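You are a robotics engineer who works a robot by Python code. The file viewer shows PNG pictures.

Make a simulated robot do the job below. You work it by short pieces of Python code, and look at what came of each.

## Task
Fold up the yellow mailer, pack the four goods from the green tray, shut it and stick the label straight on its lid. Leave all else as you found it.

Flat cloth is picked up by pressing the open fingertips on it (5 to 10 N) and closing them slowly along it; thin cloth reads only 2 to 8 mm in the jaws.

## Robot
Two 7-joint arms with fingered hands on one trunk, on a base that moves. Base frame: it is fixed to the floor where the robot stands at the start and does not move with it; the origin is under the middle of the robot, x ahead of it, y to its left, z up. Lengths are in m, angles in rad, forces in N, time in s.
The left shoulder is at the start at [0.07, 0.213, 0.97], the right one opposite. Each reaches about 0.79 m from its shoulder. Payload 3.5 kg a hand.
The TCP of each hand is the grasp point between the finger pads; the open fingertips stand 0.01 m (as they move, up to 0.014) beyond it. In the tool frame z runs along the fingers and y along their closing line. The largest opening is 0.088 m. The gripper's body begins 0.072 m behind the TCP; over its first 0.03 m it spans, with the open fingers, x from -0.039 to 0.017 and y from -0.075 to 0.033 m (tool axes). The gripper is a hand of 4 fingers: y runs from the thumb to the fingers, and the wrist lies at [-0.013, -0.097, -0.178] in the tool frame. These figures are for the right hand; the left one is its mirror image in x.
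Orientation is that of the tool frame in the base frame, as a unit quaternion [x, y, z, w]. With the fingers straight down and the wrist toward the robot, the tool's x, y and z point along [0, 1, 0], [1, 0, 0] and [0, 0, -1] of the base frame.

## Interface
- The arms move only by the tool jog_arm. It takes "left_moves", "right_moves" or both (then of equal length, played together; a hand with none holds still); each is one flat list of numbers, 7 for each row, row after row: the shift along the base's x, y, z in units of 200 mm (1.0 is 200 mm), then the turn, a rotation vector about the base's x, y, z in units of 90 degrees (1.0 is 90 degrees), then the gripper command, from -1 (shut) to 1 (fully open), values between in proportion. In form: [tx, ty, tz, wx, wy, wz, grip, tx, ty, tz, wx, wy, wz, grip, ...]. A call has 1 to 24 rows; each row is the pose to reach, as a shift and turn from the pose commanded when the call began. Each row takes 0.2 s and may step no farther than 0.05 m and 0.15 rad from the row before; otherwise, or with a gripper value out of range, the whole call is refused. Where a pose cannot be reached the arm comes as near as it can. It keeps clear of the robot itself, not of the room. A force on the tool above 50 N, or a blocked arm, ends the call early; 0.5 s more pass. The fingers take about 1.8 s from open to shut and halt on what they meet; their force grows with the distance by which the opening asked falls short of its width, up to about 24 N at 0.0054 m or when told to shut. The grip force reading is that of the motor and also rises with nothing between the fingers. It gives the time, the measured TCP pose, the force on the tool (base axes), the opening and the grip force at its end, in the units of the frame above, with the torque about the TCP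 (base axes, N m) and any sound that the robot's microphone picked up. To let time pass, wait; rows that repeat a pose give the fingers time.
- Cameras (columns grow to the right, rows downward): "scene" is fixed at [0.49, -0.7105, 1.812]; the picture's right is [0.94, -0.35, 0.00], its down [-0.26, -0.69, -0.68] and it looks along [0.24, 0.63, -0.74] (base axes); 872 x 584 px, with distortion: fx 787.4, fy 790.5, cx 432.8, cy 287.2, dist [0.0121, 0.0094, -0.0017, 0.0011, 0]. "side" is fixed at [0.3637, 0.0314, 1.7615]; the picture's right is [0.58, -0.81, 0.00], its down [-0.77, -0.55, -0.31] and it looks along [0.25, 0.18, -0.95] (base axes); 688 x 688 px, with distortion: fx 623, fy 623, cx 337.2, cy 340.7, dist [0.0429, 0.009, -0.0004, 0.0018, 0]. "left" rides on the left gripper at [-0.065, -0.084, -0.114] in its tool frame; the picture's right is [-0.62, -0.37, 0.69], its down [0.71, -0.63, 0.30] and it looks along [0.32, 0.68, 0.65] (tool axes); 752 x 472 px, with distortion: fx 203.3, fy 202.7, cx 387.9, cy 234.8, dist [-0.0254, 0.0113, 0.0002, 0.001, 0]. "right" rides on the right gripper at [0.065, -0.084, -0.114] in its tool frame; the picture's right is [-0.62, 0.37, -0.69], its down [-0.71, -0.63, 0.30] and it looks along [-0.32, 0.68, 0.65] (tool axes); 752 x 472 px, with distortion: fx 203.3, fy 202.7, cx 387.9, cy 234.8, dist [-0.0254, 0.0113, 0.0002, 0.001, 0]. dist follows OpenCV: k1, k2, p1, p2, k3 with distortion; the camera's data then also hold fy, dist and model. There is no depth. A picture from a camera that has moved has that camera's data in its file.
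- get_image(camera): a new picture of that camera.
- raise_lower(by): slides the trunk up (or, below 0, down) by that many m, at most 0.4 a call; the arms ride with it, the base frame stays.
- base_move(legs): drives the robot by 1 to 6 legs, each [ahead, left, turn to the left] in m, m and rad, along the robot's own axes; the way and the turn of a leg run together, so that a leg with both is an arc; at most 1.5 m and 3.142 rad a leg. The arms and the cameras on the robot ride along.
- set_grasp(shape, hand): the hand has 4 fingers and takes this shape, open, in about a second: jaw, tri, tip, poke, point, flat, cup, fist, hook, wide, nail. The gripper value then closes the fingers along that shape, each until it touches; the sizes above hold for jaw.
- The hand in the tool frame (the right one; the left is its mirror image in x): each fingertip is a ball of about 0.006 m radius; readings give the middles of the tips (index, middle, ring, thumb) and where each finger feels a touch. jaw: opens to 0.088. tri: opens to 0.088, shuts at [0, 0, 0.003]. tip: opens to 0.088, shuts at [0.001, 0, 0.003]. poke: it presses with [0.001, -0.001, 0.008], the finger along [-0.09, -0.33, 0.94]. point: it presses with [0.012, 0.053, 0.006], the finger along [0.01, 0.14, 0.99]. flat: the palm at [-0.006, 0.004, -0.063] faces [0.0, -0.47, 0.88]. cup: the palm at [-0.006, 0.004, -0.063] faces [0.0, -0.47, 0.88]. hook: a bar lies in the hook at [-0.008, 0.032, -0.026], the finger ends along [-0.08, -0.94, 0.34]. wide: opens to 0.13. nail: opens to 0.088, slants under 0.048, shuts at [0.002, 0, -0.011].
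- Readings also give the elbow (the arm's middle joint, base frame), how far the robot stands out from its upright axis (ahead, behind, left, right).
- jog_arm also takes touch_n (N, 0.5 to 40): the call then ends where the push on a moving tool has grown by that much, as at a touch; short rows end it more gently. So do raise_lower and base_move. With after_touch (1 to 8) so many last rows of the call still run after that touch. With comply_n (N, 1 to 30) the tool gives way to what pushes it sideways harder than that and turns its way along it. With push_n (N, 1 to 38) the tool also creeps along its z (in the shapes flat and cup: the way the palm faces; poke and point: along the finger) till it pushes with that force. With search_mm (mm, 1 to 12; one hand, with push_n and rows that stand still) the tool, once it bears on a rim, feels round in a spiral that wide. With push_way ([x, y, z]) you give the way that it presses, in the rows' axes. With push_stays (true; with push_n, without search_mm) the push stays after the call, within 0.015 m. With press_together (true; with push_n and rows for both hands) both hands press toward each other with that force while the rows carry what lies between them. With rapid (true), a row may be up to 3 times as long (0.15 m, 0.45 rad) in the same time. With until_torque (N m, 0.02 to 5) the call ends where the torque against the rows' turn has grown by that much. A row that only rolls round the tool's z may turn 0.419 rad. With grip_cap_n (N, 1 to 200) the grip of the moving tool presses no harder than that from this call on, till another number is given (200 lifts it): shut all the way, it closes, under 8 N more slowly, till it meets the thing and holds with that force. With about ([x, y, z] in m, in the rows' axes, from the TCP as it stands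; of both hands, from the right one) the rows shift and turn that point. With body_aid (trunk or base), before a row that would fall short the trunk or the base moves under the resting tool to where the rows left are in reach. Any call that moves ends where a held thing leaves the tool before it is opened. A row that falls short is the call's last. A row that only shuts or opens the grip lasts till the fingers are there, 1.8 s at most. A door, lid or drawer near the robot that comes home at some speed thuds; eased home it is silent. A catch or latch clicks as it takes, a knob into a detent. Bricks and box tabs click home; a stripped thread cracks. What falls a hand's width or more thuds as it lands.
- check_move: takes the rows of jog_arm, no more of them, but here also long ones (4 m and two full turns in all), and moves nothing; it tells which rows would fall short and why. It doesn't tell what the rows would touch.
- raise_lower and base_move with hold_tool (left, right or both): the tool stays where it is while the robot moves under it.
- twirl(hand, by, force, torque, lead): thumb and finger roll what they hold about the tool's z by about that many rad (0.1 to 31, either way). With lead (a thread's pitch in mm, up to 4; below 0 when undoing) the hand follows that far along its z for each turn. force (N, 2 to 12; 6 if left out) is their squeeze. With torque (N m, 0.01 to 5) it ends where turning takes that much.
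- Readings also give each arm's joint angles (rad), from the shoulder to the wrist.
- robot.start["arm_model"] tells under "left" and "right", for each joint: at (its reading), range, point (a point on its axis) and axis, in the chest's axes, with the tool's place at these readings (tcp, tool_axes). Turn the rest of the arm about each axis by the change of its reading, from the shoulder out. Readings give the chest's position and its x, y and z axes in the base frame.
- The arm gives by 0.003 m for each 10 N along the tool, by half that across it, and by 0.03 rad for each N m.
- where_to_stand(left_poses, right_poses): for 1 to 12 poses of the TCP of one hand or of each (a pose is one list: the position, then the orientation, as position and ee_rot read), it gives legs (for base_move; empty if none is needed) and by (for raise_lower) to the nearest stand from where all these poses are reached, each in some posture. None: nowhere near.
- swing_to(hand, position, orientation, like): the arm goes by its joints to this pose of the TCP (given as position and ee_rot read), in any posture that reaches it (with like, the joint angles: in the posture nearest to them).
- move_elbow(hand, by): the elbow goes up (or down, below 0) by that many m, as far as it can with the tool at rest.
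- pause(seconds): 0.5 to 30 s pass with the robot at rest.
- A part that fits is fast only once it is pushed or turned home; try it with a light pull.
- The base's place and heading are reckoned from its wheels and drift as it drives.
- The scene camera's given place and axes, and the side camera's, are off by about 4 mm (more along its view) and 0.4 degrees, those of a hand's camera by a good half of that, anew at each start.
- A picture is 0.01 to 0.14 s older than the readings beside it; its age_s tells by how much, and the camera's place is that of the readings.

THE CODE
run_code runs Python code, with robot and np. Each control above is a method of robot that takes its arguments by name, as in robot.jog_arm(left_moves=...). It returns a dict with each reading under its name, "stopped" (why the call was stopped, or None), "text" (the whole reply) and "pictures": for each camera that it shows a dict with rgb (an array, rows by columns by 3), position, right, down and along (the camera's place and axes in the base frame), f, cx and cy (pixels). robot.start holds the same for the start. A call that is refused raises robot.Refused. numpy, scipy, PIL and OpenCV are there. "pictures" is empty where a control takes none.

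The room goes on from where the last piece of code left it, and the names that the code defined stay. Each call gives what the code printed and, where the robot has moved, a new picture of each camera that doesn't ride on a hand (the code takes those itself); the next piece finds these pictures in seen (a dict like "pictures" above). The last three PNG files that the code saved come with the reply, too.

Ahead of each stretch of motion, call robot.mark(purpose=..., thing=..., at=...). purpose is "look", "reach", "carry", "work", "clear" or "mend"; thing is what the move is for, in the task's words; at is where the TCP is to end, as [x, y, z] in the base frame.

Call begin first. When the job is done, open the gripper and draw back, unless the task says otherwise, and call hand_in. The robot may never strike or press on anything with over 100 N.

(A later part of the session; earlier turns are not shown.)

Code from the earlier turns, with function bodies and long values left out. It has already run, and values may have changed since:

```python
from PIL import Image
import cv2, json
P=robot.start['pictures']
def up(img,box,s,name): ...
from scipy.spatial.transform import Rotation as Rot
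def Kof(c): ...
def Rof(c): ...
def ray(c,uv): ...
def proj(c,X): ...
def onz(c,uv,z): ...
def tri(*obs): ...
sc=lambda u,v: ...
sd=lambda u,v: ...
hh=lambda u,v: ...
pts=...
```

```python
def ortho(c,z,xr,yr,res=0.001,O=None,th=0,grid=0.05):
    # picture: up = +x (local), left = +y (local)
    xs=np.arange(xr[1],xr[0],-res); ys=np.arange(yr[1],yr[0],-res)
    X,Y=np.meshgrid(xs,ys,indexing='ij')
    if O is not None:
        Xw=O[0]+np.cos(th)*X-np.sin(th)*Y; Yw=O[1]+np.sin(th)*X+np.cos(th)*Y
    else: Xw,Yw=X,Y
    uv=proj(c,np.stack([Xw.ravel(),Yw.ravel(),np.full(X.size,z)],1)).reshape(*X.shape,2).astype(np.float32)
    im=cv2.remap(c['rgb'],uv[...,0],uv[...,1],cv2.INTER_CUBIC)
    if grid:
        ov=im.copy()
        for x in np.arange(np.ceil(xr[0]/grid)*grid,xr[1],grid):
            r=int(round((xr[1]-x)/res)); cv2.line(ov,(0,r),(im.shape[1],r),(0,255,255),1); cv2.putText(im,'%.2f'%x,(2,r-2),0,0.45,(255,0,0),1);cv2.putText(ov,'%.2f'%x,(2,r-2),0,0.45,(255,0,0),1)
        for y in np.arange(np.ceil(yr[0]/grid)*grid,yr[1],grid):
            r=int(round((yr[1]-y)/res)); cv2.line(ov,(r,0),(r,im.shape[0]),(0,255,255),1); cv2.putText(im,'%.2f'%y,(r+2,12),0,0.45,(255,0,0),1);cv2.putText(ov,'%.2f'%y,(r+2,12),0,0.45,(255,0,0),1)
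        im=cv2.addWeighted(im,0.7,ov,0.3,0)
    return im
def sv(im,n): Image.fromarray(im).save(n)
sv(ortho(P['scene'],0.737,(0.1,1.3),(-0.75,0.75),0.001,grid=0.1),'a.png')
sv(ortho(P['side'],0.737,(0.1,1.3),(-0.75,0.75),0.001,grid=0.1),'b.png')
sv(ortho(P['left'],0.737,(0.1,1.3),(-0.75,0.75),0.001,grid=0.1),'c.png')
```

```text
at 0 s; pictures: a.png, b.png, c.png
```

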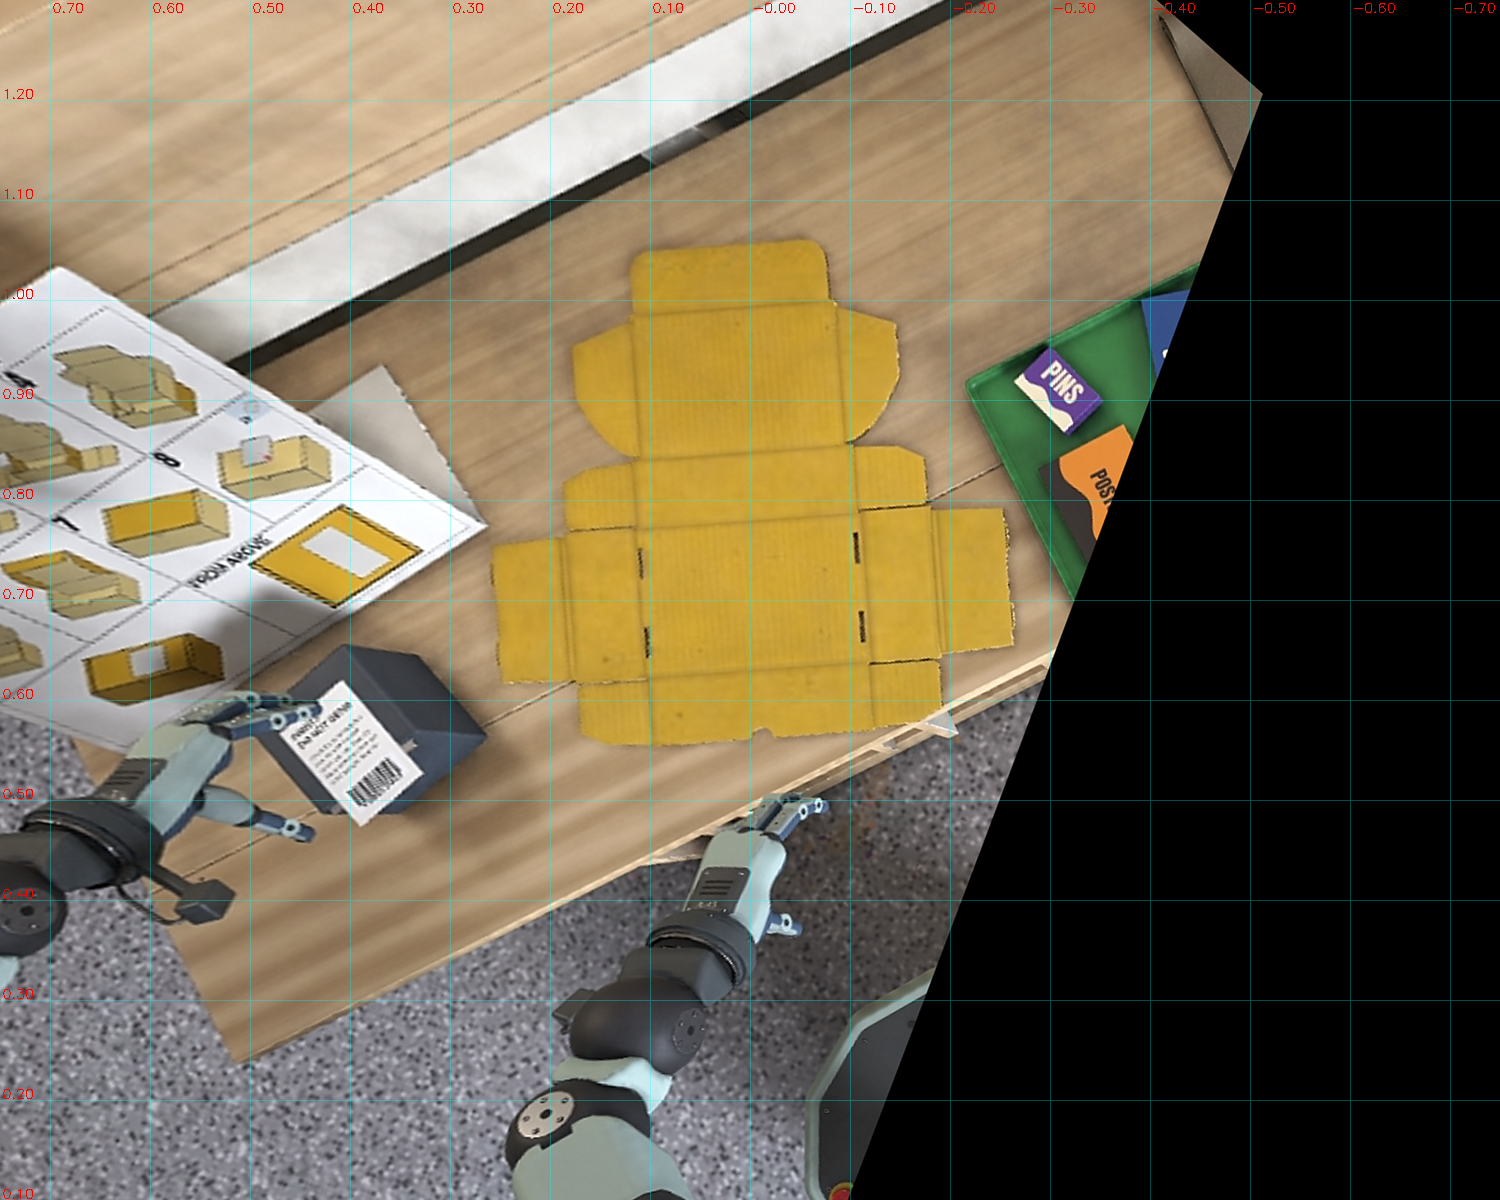

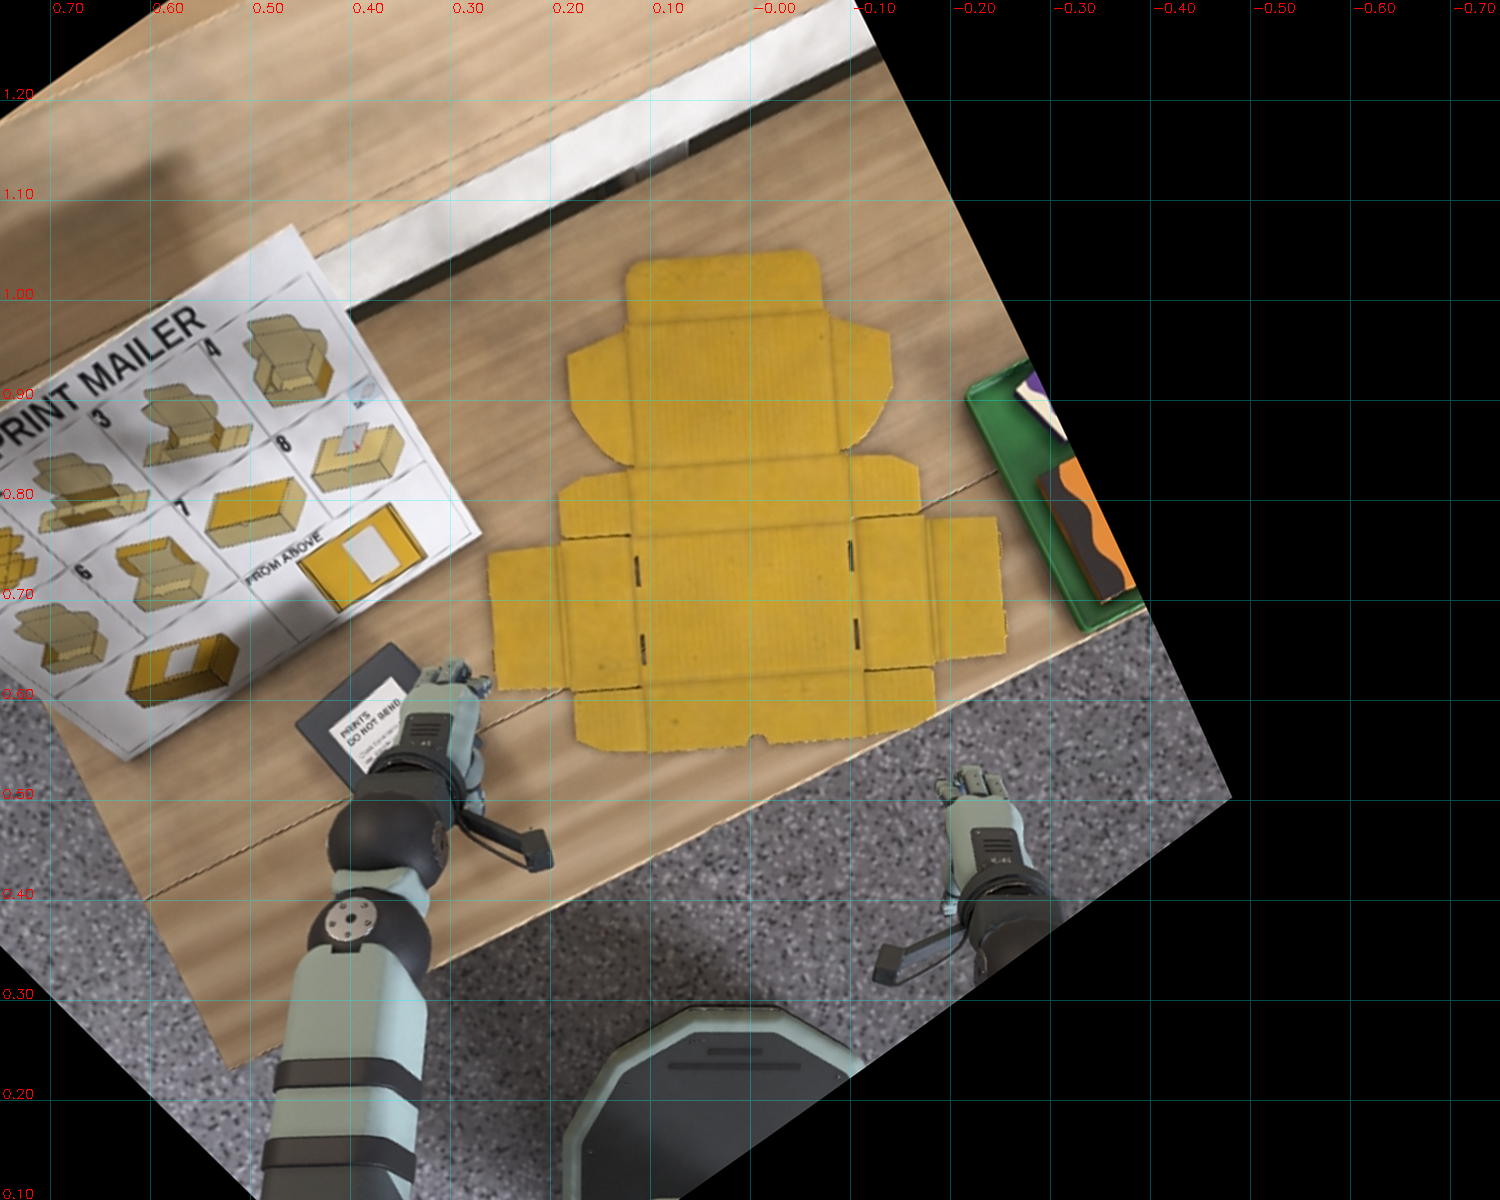

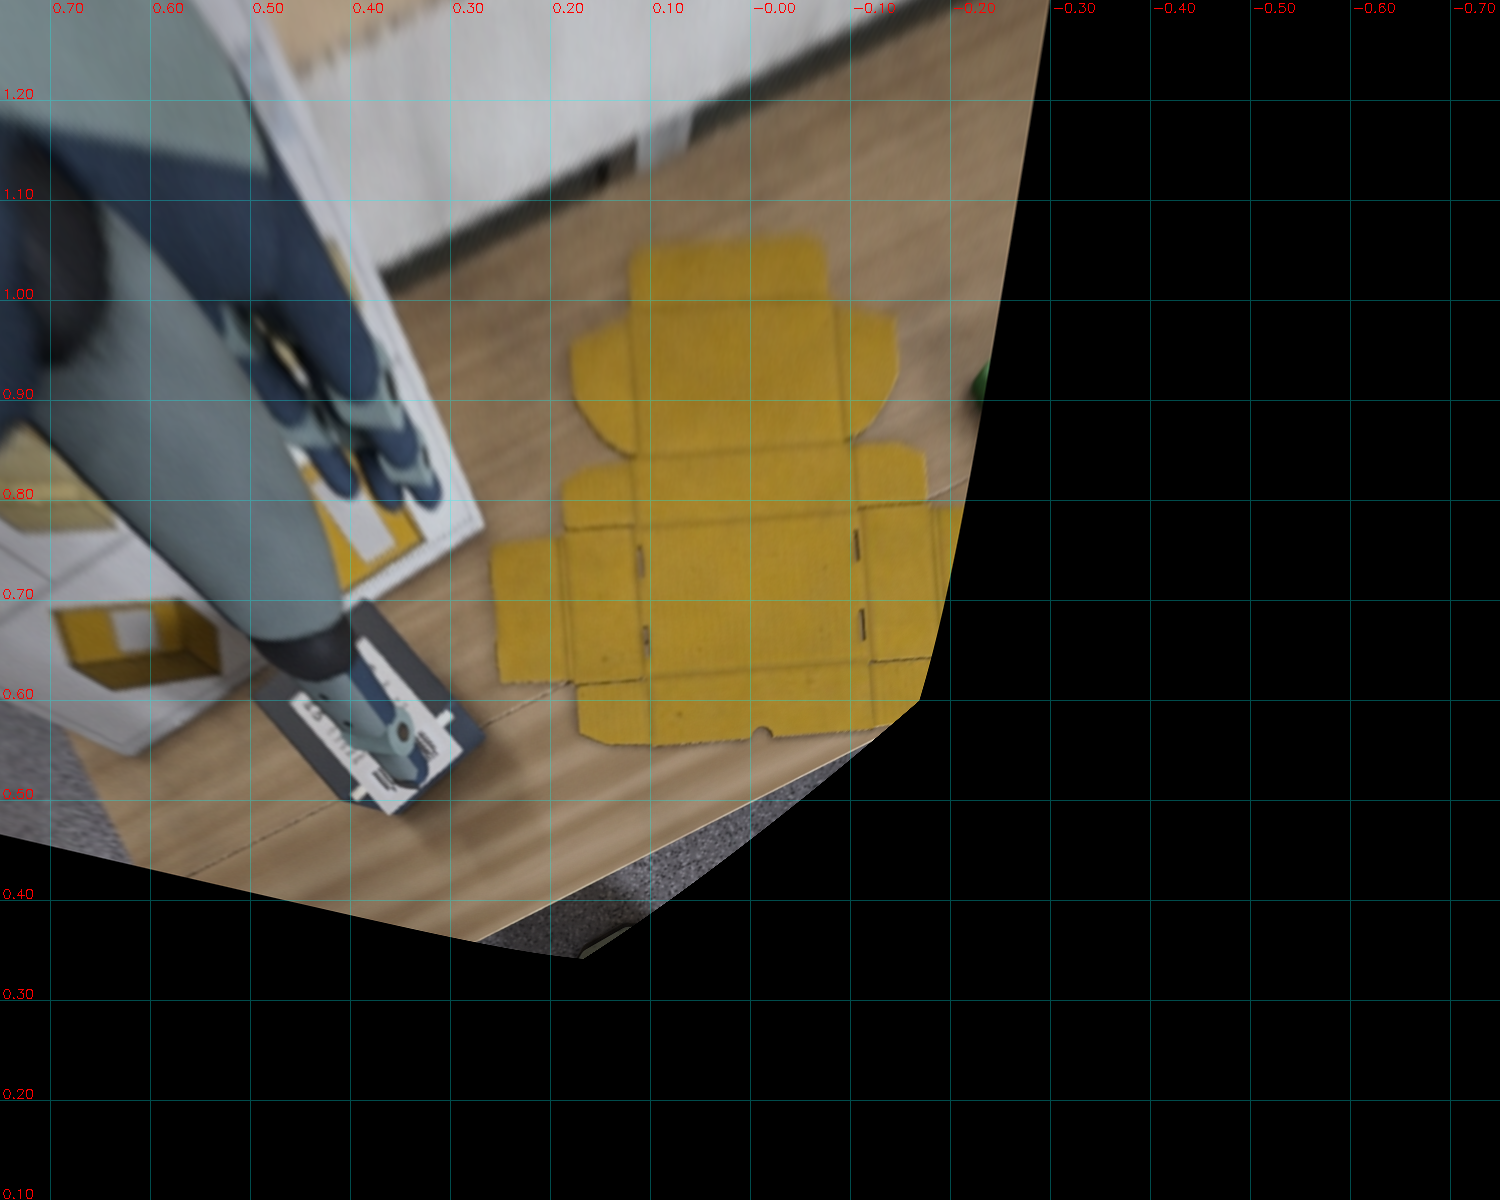

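```python
from scipy.optimize import least_squares
def patch(c,X,half,res=0.0005):
    return ortho(c,X[2],(X[0]-half,X[0]+half),(X[1]-half,X[1]+half),res,grid=0)
def feat(im):
    im=im.astype(np.float32); g=np.log(im.mean(2)+10); ch=(im[...,0]-im[...,2])/(im.sum(2)+10)
    g=g-cv2.GaussianBlur(g,(0,0),10)
    return np.dstack([g,ch*2.0]).astype(np.float32)
def match(cref,X,c,half=0.02,srch=0.016,res=0.0005):
    t=feat(patch(cref,X,half,res)); s=feat(patch(c,X,half+srch,res))
    t=cv2.GaussianBlur(t,(0,0),1.5); s=cv2.GaussianBlur(s,(0,0),1.5)
    r=cv2.matchTemplate(s,t,cv2.TM_CCOEFF_NORMED); _,m,_,l=cv2.minMaxLoc(r)
    d=np.array([-(l[1]*res-srch),-(l[0]*res-srch),0]); return X+d,m
F0=[(0.657,0.103),(0.737,0.109),(0.673,-0.111),(0.752,-0.105),(0.618,0.248),(0.754,0.257),(0.655,-0.263),(0.792,-0.253),(0.953,0.178),(0.977,-0.146),(0.845,0.112),(0.858,-0.1),(0.57,-0.012),(0.618,0.175),(0.645,-0.19),(0.766,0.185),(0.795,-0.178),(1.043,0.112),(1.057,-0.068),(0.62,0.105),(0.637,-0.12),(0.77,0.115),(0.79,-0.11),(0.565,0.165),(0.82,0.183),(0.845,-0.17)]
obs=[]
for i,(x,y) in enumerate(F0):
    X=np.array([x,y,0.737]); o={'scene':proj(P['scene'],X)[0]}; s=''
    for k in ['side','left','right']:
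        uv=proj(P[k],X)[0]; h,w=P[k]['rgb'].shape[:2]
        if not(12<uv[0]<w-12 and 12<uv[1]<h-12): continue
        Y,m=match(P['scene'],X,P[k]); s+=f' {k} {m:.2f} {(Y-X)[:2]*1000}'
        if m>0.8: o[k]=proj(P[k],Y)[0]
    obs.append(o); print(i,(x,y),s)
```

```text
0 (0.657, 0.103)  side 0.87 [-7.  4.] left 0.34 [2.5 0. ] right 0.81 [-1.5  1.5]
1 (0.737, 0.109)  side 0.83 [-8.  3.] left 0.46 [0.5 4. ] right 0.75 [-3.  2.]
2 (0.673, -0.111)  side 0.95 [-7.5  5.5] left 0.77 [ 2. -1.] right 0.49 [0.  2.5]
3 (0.752, -0.105)  side 0.94 [-8.5  5.5] left 0.80 [ 2.  -0.5] right 0.50 [0. 3.]
4 (0.618, 0.248)  side 0.80 [-6.5  3.5] left 0.97 [0.5 2. ]
5 (0.754, 0.257)  side 0.98 [-7.5  5. ] left 0.95 [-0.5  1.5]
6 (0.655, -0.263)  side 0.95 [-7.  7.] right 0.91 [0.5 3. ]
7 (0.792, -0.253)  side 0.94 [-8.5  6.5] right 0.82 [0. 8.]
8 (0.953, 0.178)  side 0.99 [-9.  5.] left 0.98 [3. 2.] right 0.98 [-4.   2.5]
9 (0.977, -0.146)  side 0.97 [-10.   6.] left 0.94 [5.  0.5] right 0.94 [-1.  4.]
10 (0.845, 0.112)  side 0.91 [-8.  6.] left 0.79 [1.5 4.5] right 0.59 [-3. 14.]
11 (0.858, -0.1)  side 0.86 [-8.5  5. ] left 0.81 [2.5 1.5] right 0.76 [-1.5  3. ]
12 (0.57, -0.012)  side 0.97 [-6.5  5. ] left 0.96 [1.  0.5] right 0.96 [-1.  2.]
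13 (0.618, 0.175)  side 0.92 [-7.5  6.5] left 0.94 [0.  2.5] right 0.86 [-4.   1.5]
14 (0.645, -0.19)  side 0.95 [-7.5  6. ] right 0.88 [0. 3.]
15 (0.766, 0.185)  side 0.95 [-8.  6.] left 0.97 [0.5 2.5] right 0.93 [-3.5  2. ]
16 (0.795, -0.178)  side 0.92 [-8.5  6.5] left 0.84 [ 2.5 -0.5] right 0.83 [-1.5  4.5]
17 (1.043, 0.112)  side 1.00 [-9.5  5. ] left 0.97 [4.5 1.5] right 0.97 [-3.5  3. ]
18 (1.057, -0.068)  side 0.97 [-10.   7.] left 0.95 [5.  1.5] right 0.95 [-2.5  5.5]
19 (0.62, 0.105)  side 0.34 [-6.   5.5] left 0.69 [1.5 0.5] right 0.45 [-0.5  1.5]
20 (0.637, -0.12)  side 0.92 [-7.   5.5] left 0.72 [ 1.5 -0.5] right 0.75 [0. 0.]
21 (0.77, 0.115)  side 0.72 [-8.   3.5] left 0.80 [1.5 1. ] right 0.68 [-3.  1.]
22 (0.79, -0.11)  side 0.87 [-8.5  5. ] left 0.70 [2.5 0. ] right 0.63 [-1.   3.5]
23 (0.565, 0.165)  side 0.98 [-7.  5.] left 0.98 [-0.5  1.5] right 0.96 [-3.  0.]
24 (0.82, 0.183)  side 0.99 [-8.  5.] left 0.99 [1.5 1.5] right 0.99 [-3.5  2. ]
25 (0.845, -0.17)  side 0.98 [-9.  6.] left 0.96 [ 3.  -0.5] right 0.95 [-0.5  3.5]
at 0 s; pictures: none, as the robot has not moved
```

```python
cams=['scene','side','left','right']
def adj(c,p,hand=False):
    c=dict(c); R0=Rof(c)
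    R1=Rot.from_rotvec(p[3:6]).as_matrix()@R0
    c['position']=np.array(c['position'])+R0.T@p[:3]; c['right'],c['down'],c['along']=R1; return c
def res(v):
    r=[];C={}
    for i,k in enumerate(cams):
        p=v[6*i:6*i+6]; C[k]=adj(P[k],p); s=1 if i<2 else 0.55
        r+=list(p[:3]/(np.array([.003,.003,.006])*s))+list(p[3:]/(np.radians(0.3)*s))
    z=v[24]
    for j,o in enumerate(obs):
        X=np.array([v[25+2*j],v[26+2*j],z])
        for k,uv in o.items(): r+=list((proj(C[k],X)[0]-uv)/0.5)
    return np.array(r)
v0=np.r_[np.zeros(24),0.737,np.array(F0).ravel()]
S=least_squares(res,v0,loss='soft_l1',x_scale=0.001)
print(S.cost,S.x[:24].reshape(4,6)*1000,S.x[24])
cov=np.linalg.inv(S.jac.T@S.jac); print('sd z,x,y',np.sqrt(np.diag(cov))[24:27])
CAL={k:S.x[6*i:6*i+6] for i,k in enumerate(cams)}
def cal(c,k): return adj(c,CAL[k])
C0={k:cal(P[k],k) for k in cams}
ZB=S.x[24]; Fp=S.x[25:].reshape(-1,2)
print(Fp[:4],Fp[:4].mean(0))
th=np.arctan2(*(Fp[1]+Fp[3]-Fp[0]-Fp[2])[::-1]); th2=np.arctan2(*(Fp[0]+Fp[1]-Fp[2]-Fp[3])[::-1])-np.pi/2; print(np.degrees([th,th2]))
O=Fp[:4].mean(0); TH=th2
a=ortho(C0['scene'],ZB,(-0.17,0.38),(-0.29,0.29),0.0004,O,TH,0.02);b=ortho(C0['side'],ZB,(-0.17,0.38),(-0.29,0.29),0.0004,O,TH,0.02)
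sv(a,'a.png');sv(b,'b.png')
```

```text
13.753558202441855 [[ 0.0447 -0.1478  2.1191 -0.9867  1.3013  2.2223]
 [ 0.1532 -0.9661 -1.1169 -2.3309 -4.9035  3.7902]
 [ 0.6577  0.6861  1.2119  1.632  -0.0977 -1.448 ]
 [ 0.904  -0.0334 -1.0015  1.3093  1.0638 -2.7016]] 0.7365399777321254
sd z,x,y [0.0029 0.0025 0.0017]
[[ 0.6567  0.1051]
 [ 0.7361  0.1104]
 [ 0.6729 -0.1086]
 [ 0.7516 -0.1026]] [0.7043 0.001 ]
[4.0771 4.256 ]
at 0 s; pictures: a.png, b.png
```

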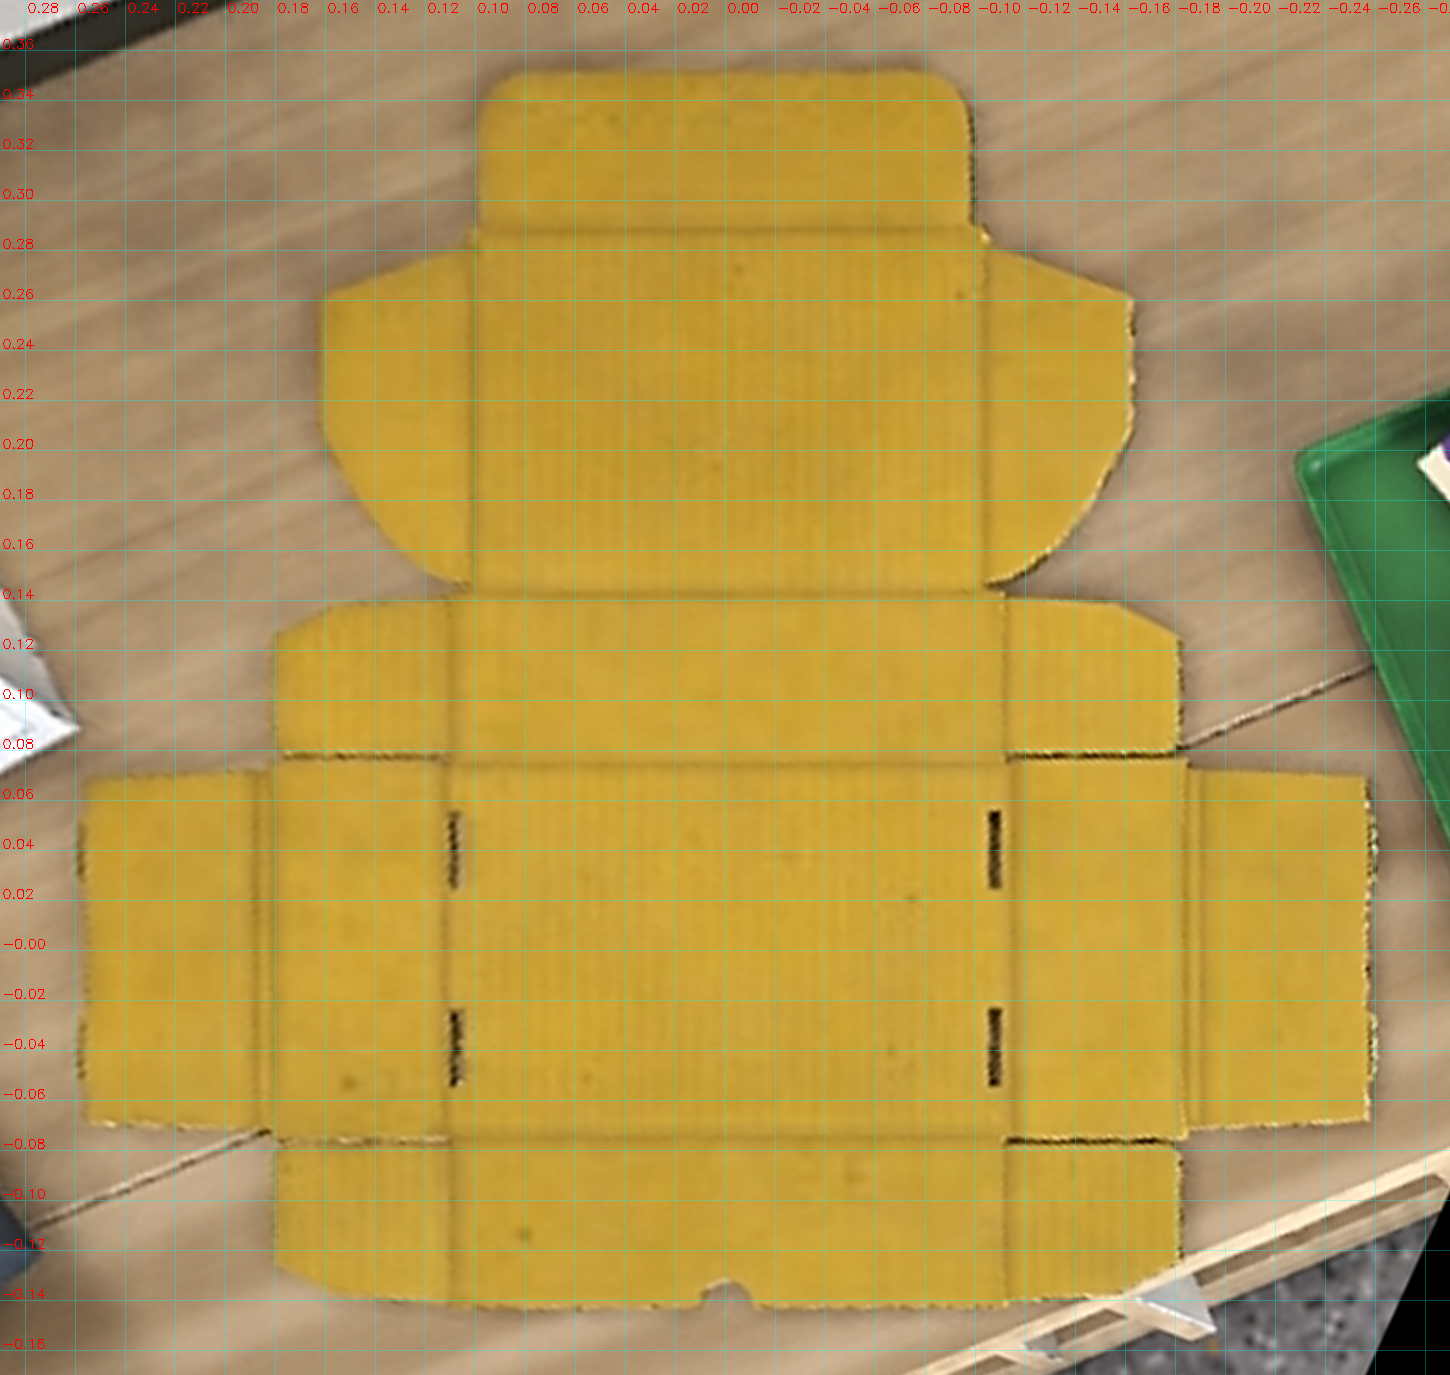

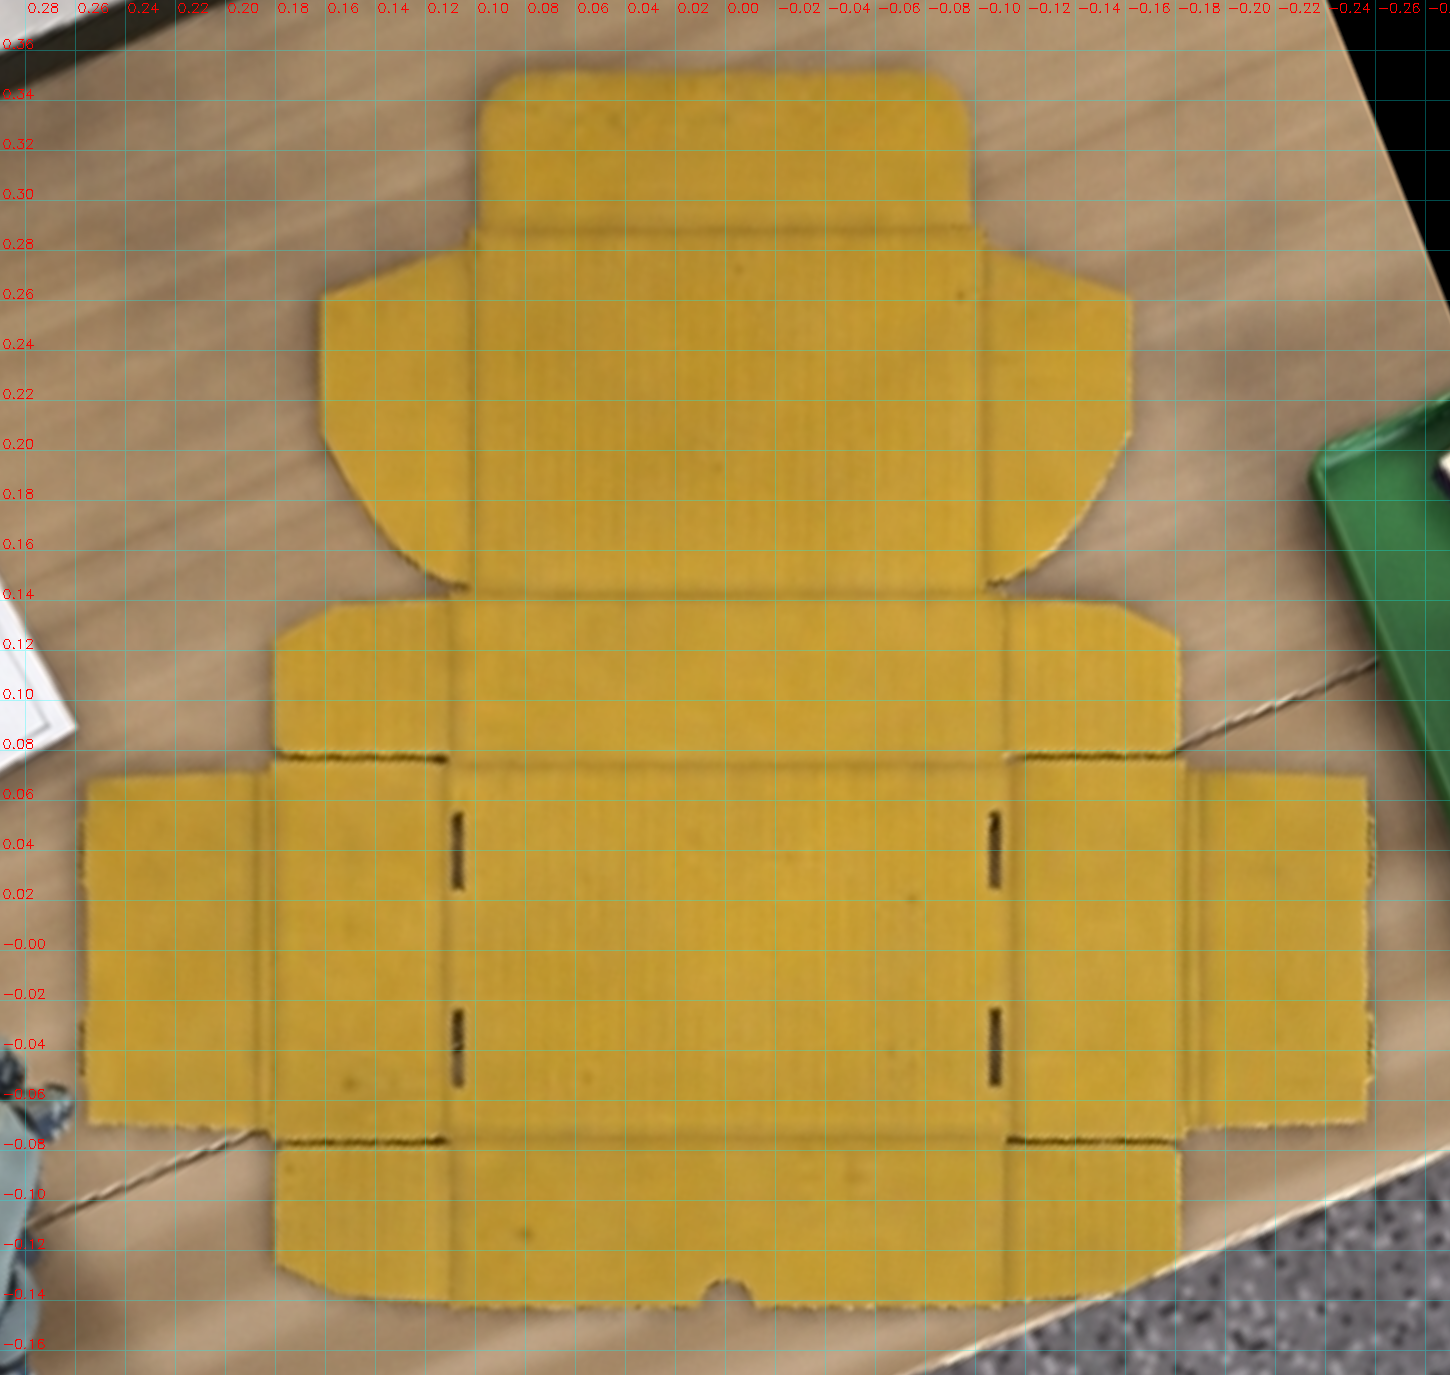

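```python
AM=robot.start['arm_model']
def rotm(a,t):
    x,y,z=a; K=np.array([[0,-z,y],[z,0,-x],[-y,x,0]]); return np.eye(3)+np.sin(t)*K+(1-np.cos(t))*K@K
class Arm:
    def __init__(s,h):
        m=AM[h]; s.q0=np.array(m['at']); s.rng=np.array(m['range']); s.p=np.array(m['point']); a=np.array(m['axis']); s.a=a/np.linalg.norm(a,axis=1)[:,None]
        s.t=np.array(m['tcp']); s.R=np.array(m['tool_axes']).T
    def fk(s,q):
        R=np.eye(3);t=np.zeros(3);ps=[];ax=[]
        for i in range(7):
            ps.append(R@s.p[i]+t); ax.append(R@s.a[i])
            Ri=rotm(s.a[i],q[i]-s.q0[i]); t=t+R@(s.p[i]-Ri@s.p[i]); R=R@Ri
        return R@s.t+t,R@s.R,np.array(ps),np.array(ax)
    def ik(s,p,R,q,n=60):
        q=np.array(q,float); mid=s.rng.mean(1); half=(s.rng[:,1]-s.rng[:,0])/2
        for it in range(n):
            t,Rc,ps,ax=s.fk(q); e=np.r_[p-t,0.3*Rot.from_matrix(R@Rc.T).as_rotvec()]
            J=np.vstack([np.cross(ax,t-ps).T,0.3*ax.T]); W=np.ones(7)
            for _ in range(2):
                Jw=J*W; Ji=Jw.T@np.linalg.inv(Jw@Jw.T+1e-4*np.eye(6)); dq=Ji@e
                g=-0.15*((q-mid)/half)**5*W; dq=dq+(np.eye(7)-Ji@Jw)@g*(it<n-10)
                W=np.where(((q<=s.rng[:,0]+1e-6)&(dq<0))|((q>=s.rng[:,1]-1e-6)&(dq>0)),0,W)
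            dq*=min(1,0.3/np.abs(dq).max()); q=np.clip(q+dq,s.rng[:,0],s.rng[:,1])
        return q,np.linalg.norm(e[:3]),np.linalg.norm(e[3:])/0.3
ARM={h:Arm(h) for h in ('left','right')}
for h in ARM:
    t,R,ps,ax=ARM[h].fk(robot.start[h+'_joint angles']); print(t,R,ps)
# bench edge, card, dispenser
for uv in [(86,262),(300,466),(425,580)]: print('edge',onz(C0['scene'],uv,0.7345))
for uv in [(48,434),(300,475),(640,527)]: print('edge',onz(C0['side'],uv,0.7345))
print('card TR',tri((C0['scene'],(440,121.5)),(C0['side'],(371,103))),'TL',tri((C0['scene'],(265.5,45)),(C0['side'],(83,89.5))))
print('card BR',tri((C0['scene'],(393,278)),(C0['side'],(360.5,272.5))))
print('disp',tri((C0['scene'],(311,243.5)),(C0['side'],(283.5,291))),tri((C0['scene'],(293,248)),(C0['side'],(272,306))))
for uv in [(108,385),(320,433),(390,461),(552,507)]:
    print('cubby foot',[onz(C0['right'],hh(*uv),z)@[0.896,0.443,0] for z in (0,0.1,0.3)])
up(P['scene']['rgb'],(180,340,480,584),4,'a.png')
```

```text
[ 0.5123  0.2205 -0.0176] [[ 0.0001  1.      0.0037]
 [ 1.     -0.0001 -0.0013]
 [-0.0013  0.0037 -1.    ]] [[0.0678 0.1455 0.0003]
 [0.0678 0.213  0.0003]
 [0.0832 0.2169 0.0874]
 [0.1476 0.227  0.2855]
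 [0.3527 0.2318 0.1969]
 [0.4148 0.2333 0.1598]
 [0.4481 0.2333 0.116 ]]
[ 0.4363 -0.1587 -0.039 ] [[-0.0003  1.      0.0034]
 [ 1.      0.0003 -0.0019]
 [-0.0019  0.0034 -1.    ]] [[ 0.0678 -0.1453  0.0003]
 [ 0.0678 -0.2128  0.0003]
 [ 0.0818 -0.2496  0.0796]
 [ 0.1389 -0.3202  0.2674]
 [ 0.2833 -0.1709  0.1849]
 [ 0.3388 -0.171   0.1385]
 [ 0.372  -0.1711  0.0947]]
edge [0.2397 0.5117 0.7345]
edge [ 0.5163 -0.058   0.7345]
edge [ 0.6355 -0.2912  0.7345]
edge [0.2372 0.5165 0.7345]
edge [0.4234 0.1407 0.7345]
edge [ 0.6712 -0.3377  0.7345]
card TR (array([0.8989, 0.3481, 1.0016]), [0.0002, 0.0002]) TL (array([0.6707, 0.704 , 0.9982]), [0.0001, 0.0001])
card BR (array([0.7751, 0.2663, 0.7357]), [0.0007, 0.0007])
disp (array([0.6435, 0.3338, 0.8091]), [0.0002, 0.0002]) (array([0.6103, 0.3323, 0.8107]), [0.0003, 0.0003])
cubby foot [np.float64(0.620058896843532), np.float64(0.5873646560393728), np.float64(0.5219761744310546)]
cubby foot [np.float64(0.637482918821836), np.float64(0.6031203365341976), np.float64(0.5343951719589207)]
cubby foot [np.float64(0.6231297347568853), np.float64(0.5901414627418916), np.float64(0.5241649187119043)]
cubby foot [np.float64(0.6260305493586371), np.float64(0.5927645257807718), np.float64(0.526232478625041)]
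at 0 s; pictures: a.png
```

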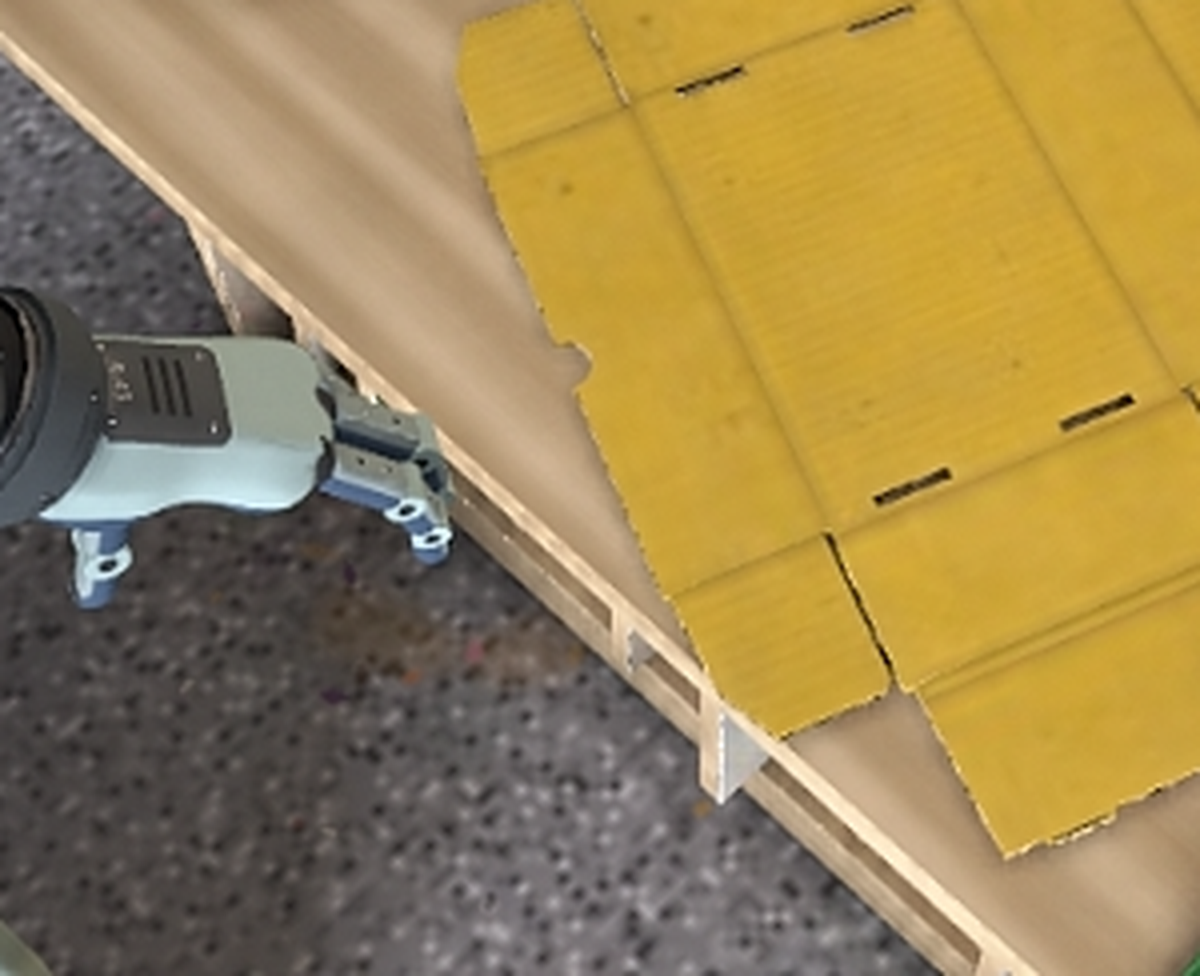

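```python
R0=np.array([[0,1,0],[1,0,0],[0,0,-1.]]).T
def Rz(d): return rotm([0,0,1],np.radians(d))
def ori(yaw=0,pitch=0,roll=0):
    # in box frame: yaw to the left, pitch = fingers ahead, roll = fingers toward the left
    return Rz(yaw)@rotm([1,0,0],np.radians(roll))@rotm([0,1,0],-np.radians(pitch))@R0
BX=dict(O=np.array([O[0],O[1],0.7345]),th=np.degrees(TH))
def W(p): return BX['O']+Rz(BX['th'])@np.array(p,float)
def B(p): return Rz(BX['th']).T@(np.array(p,float)-BX['O'])
def WR(R): return Rz(BX['th'])@R
keys=[('right',(-0.12,-0.04,0),(10,0)),('left',(0,0.05,0),(-45,0)),('right',(0,-0.05,0),(45,0)),('right',(0,-0.23,0),(70,0)),('left',(0,0.23,0),(-65,0)),
('right',(0.26,-0.11,0),(15,0)),('right',(0,-0.11,0.02),(90,0)),('left',(0,0.11,0.02),(-90,0)),('right',(0,-0.11,0.13),(90,0)),('left',(0,0.11,0.13),(-90,0)),
('right',(0.08,-0.15,0.17),(30,0)),('left',(0.08,0.15,0.17),(-30,0)),('right',(0.07,0,0.26),(20,20)),('right',(-0.11,-0.16,0.03),(20,0)),('left',(-0.11,0.16,0.03),(-20,0))]
def test(x,y,hd,z,verbose=False):
    out=[]
    for h,p,o in keys:
        Rb=Rz(hd); pc=Rb.T@(W(p)-[x,y,z]); Rc=Rb.T@WR(ori(*o))
        q,e,er=ARM[h].ik(pc,Rc,robot.start[h+'_joint angles'],50)
        m=np.minimum(q-ARM[h].rng[:,0],ARM[h].rng[:,1]-q)
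        out.append(e+0.1*er)
        if verbose: print(h,p,o,q.round(2),round(e,4),round(er,3),ARM[h].fk(q)[2][3].round(2))
    return np.array(out)
for st in [(0.2,0,4,0.97),(0.25,-0.06,10,0.97),(0.25,-0.06,10,1.1),(0.25,-0.06,10,0.85),(0.29,-0.12,18,0.97),(0.29,-0.12,18,1.1),(0.31,-0.17,26,1.0)]:
    print(st,round(0.44-0.896*st[0]-0.443*st[1],3),(test(*st)*1000).round())
test(0.25,-0.06,10,0.97,True);
```

```text
(0.2, 0, 4, 0.97) 0.261 [ 0.  0.  0.  0.  0. 20.  0.  0.  0.  0.  0.  0.  0.  0.  0.]
(0.25, -0.06, 10, 0.97) 0.243 [ 4.  0.  0.  0.  0.  0.  0.  0.  0.  0.  0.  0.  0. 54. 18.]
(0.25, -0.06, 10, 1.1) 0.243 [0. 0. 0. 0. 0. 0. 0. 0. 0. 0. 0. 0. 0. 2. 0.]
(0.25, -0.06, 10, 0.85) 0.243 [ 3.  0.  0.  0.  0.  0.  0.  0.  0.  0.  0.  0.  0. 34. 25.]
(0.29, -0.12, 18, 0.97) 0.233 [ 0.  0.  0.  0.  0.  0.  0.  0.  0.  0.  0.  0.  0. 91. 11.]
(0.29, -0.12, 18, 1.1) 0.233 [ 4.  0.  0.  0.  0.  0.  0.  0.  0.  0.  0.  0.  0. 32.  0.]
(0.31, -0.17, 26, 1.0) 0.238 [ 0.  0.  0.  0.  0.  0.  0.  0.  0.  0.  0.  0.  0. 89.  0.]
right (-0.12, -0.04, 0) (10, 0) [ 2.32 -0.13  1.01  2.51  1.09  0.41  0.88] 0.0034 0.006 [ 0.29 -0.15  0.19]
left (0, 0.05, 0) (-45, 0) [ 2.29  0.22  0.5   2.02  0.06  0.11 -0.82] 0.0 0.0 [0.3  0.26 0.17]
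right (0, -0.05, 0) (45, 0) [ 2.17  0.5   0.76  2.14  0.45  0.27 -0.78] 0.0 0.0 [ 0.3  -0.34  0.14]
right (0, -0.23, 0) (70, 0) [ 2.4   1.06  0.43  2.    0.43 -0.36 -1.74] 0.0 0.0 [ 0.19 -0.46  0.1 ]
left (0, 0.23, 0) (-65, 0) [ 2.33  0.35 -0.13  1.79 -0.56 -0.43 -1.33] 0.0 0.0 [0.29 0.32 0.17]
right (0.26, -0.11, 0) (15, 0) [ 1.88  0.15  0.56  0.93  0.41 -0.28 -0.57] 0.0 0.0 [ 0.36 -0.24  0.07]
right (0, -0.11, 0.02) (90, 0) [ 2.26  0.66  0.56  1.92  0.21 -0.48 -1.66] 0.0 0.0 [ 0.27 -0.38  0.14]
left (0, 0.11, 0.02) (-90, 0) [ 2.28  0.2   0.16  1.71 -0.48 -0.62 -1.42] 0.0 0.0 [0.31 0.27 0.17]
right (0, -0.11, 0.13) (90, 0) [ 2.43  0.74  0.78  1.89  0.48 -0.7  -1.59] 0.0 0.0 [ 0.23 -0.4   0.16]
left (0, 0.11, 0.13) (-90, 0) [ 2.51  0.23  0.2   1.69 -0.52 -0.84 -1.24] 0.0 0.0 [0.26 0.28 0.22]
right (0.08, -0.15, 0.17) (30, 0) [ 2.48  0.73  0.91  1.86  0.85 -0.21 -0.8 ] 0.0 0.0 [ 0.23 -0.39  0.18]
left (0.08, 0.15, 0.17) (-30, 0) [ 2.64  0.24  0.29  1.71  0.01 -0.43 -0.58] 0.0 0.0 [0.23 0.27 0.24]
right (0.07, 0, 0.26) (20, 20) [ 2.5   0.38  1.21  1.89  1.01  0.14 -0.25] 0.0 0.0 [ 0.25 -0.3   0.22]
right (-0.11, -0.16, 0.03) (20, 0) [ 2.58  0.56  0.46  2.51  0.54  0.34 -0.28] 0.0451 0.09 [ 0.23 -0.36  0.2 ]
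left (-0.11, 0.16, 0.03) (-20, 0) [ 2.67  0.33  0.17  2.51  0.06  0.36 -0.55] 0.0148 0.029 [0.22 0.31 0.24]
at 0 s; pictures: none, as the robot has not moved
```

```python
from scipy.spatial.transform import Slerp
ST=dict(robot.start); G={'left':1.0,'right':1.0}
def upd(r,show=True):
    for k,v in r.items():
        if k not in('pictures',): ST[k]=v
    if show:
        print('t',r.get('time_s'),'stopped:',r['stopped'])
        for h in('left','right'):
            if h+'_position' in r: print(' ',h[0],'box',B(r[h+'_position']),'F',Rz(BX['th']).T@np.array(r[h+'_contact_force']),'w',r[h+'_gripper_width'],'gf',r[h+'_grasp_force'],'q',r.get(h+'_joint angles'))
        known=('time_s','left_position','right_position','left_ee_rot','right_ee_rot','left_contact_force','right_contact_force','left_torque','right_torque','left_gripper_width','right_gripper_width','left_grasp_force','right_grasp_force','left_shape','right_shape','left_fingertips','right_fingertips','left_joint angles','right_joint angles','left_elbow','right_elbow','trunk travel','robot x','stands out','chest')
        for l in r['text'].split('\n'):
            if l.strip() and not l.startswith(known): print('  |',l)
    return r
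def pose(h): return np.array(ST[h+'_position'],float),Rot.from_quat(ST[h+'_ee_rot']).as_matrix()
def tips(h):
    p,R=pose(h); return np.array([B(p+R@np.array(t)) for t in ST[h+'_fingertips']])
def snap(k):
    r=robot.get_image(camera=k); return cal(r['pictures'][k],k)
robot.mark(purpose='reach',thing='yellow mailer',at=[0.65,-0.16,0.93])
r=upd(robot.base_move(legs=[[0.21,0,0]])); print(r['text'])
r=upd(robot.set_grasp(shape='nail',hand='right')); print(r['right_fingertips'])
cR=snap('right'); cL=snap('left')
up(cR['rgb'],(0,0,752,472),2,'a.png'); up(cL['rgb'],(0,0,752,472),2,'b.png')
```

```text
t 2.4 stopped: None
  l box [0.0421 0.2159 0.215 ] F [-0.4912  0.1368 -0.1   ] w 0.0874 gf 0.1 q [2.964, 0.044, -0.033, 1.93, 0.005, -0.386, -0.056]
  r box [-0.0602 -0.1558  0.195 ] F [0.3585 0.7755 0.2   ] w 0.0876 gf 0.1 q [2.964, 0.429, 0.623, 2.231, 0.742, -0.227, -0.005]
time_s: 2.4
left_position: [0.7303, 0.2195, 0.9495]
left_ee_rot: [0.707, 0.707, 0.0, 0.0]
left_contact_force: [-0.5, 0.1, -0.1]
left_torque: [0.01, 0.01, 0.02]
left_gripper_width: 0.0874
left_grasp_force: 0.1
left_shape: jaw
left_fingertips: [[-0.005, 0.0485, 0.002], [0.0094, 0.0505, 0.0036], [0.0239, 0.05, 0.0001], [0.0, -0.0516, 0.0001]]
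left_joint angles: [2.964, 0.044, -0.033, 1.93, 0.005, -0.386, -0.056]
left_elbow: [0.3669, 0.2267, 1.2558]
right_position: [0.6559, -0.1588, 0.9295]
right_ee_rot: [0.707, 0.708, -0.001, -0.001]
right_contact_force: [0.3, 0.8, 0.2]
right_torque: [0.0, 0.04, 0.01]
right_gripper_width: 0.0876
right_grasp_force: 0.1
right_shape: jaw
right_fingertips: [[0.0049, 0.0494, 0.0026], [-0.0091, 0.0498, 0.0027], [-0.0233, 0.0503, -0.0003], [0.0001, -0.0505, 0.0005]]
right_joint angles: [2.964, 0.429, 0.623, 2.231, 0.742, -0.227, -0.005]
right_elbow: [0.3587, -0.3219, 1.2373]
trunk travel left (down, up): [-0.533, 0.307]
robot x, y, heading: [0.216, -0.0018, -0.005]
stands out: [0.58, 0.265, 0.273, 0.393]
chest position: [0.2169, -0.001, 0.9693]
chest axes: [[1.0, 0.0006, -0.0019], [-0.0006, 1.0, 0.0001], [0.0019, -0.0001, 1.0]]
t 3.3 stopped: None
  l box [0.0426 0.2165 0.2156] F [-0.4286 -0.3692  0.3   ] w 0.0874 gf 0.0 q [2.962, 0.044, -0.031, 1.93, 0.005, -0.386, -0.056]
  r box [-0.0597 -0.1558  0.1947] F [ 0.0329 -0.9049 -0.2   ] w 0.0858 gf 0.1 q [2.964, 0.429, 0.623, 2.229, 0.742, -0.227, -0.005]
[[-0.0003, 0.0475, 0.002], [-0.0077, -0.0025, -0.0361], [-0.0216, -0.0048, -0.0416], [0.0001, -0.0505, 0.0005]]
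at 3 s; pictures: scene, side, a.png, b.png
```

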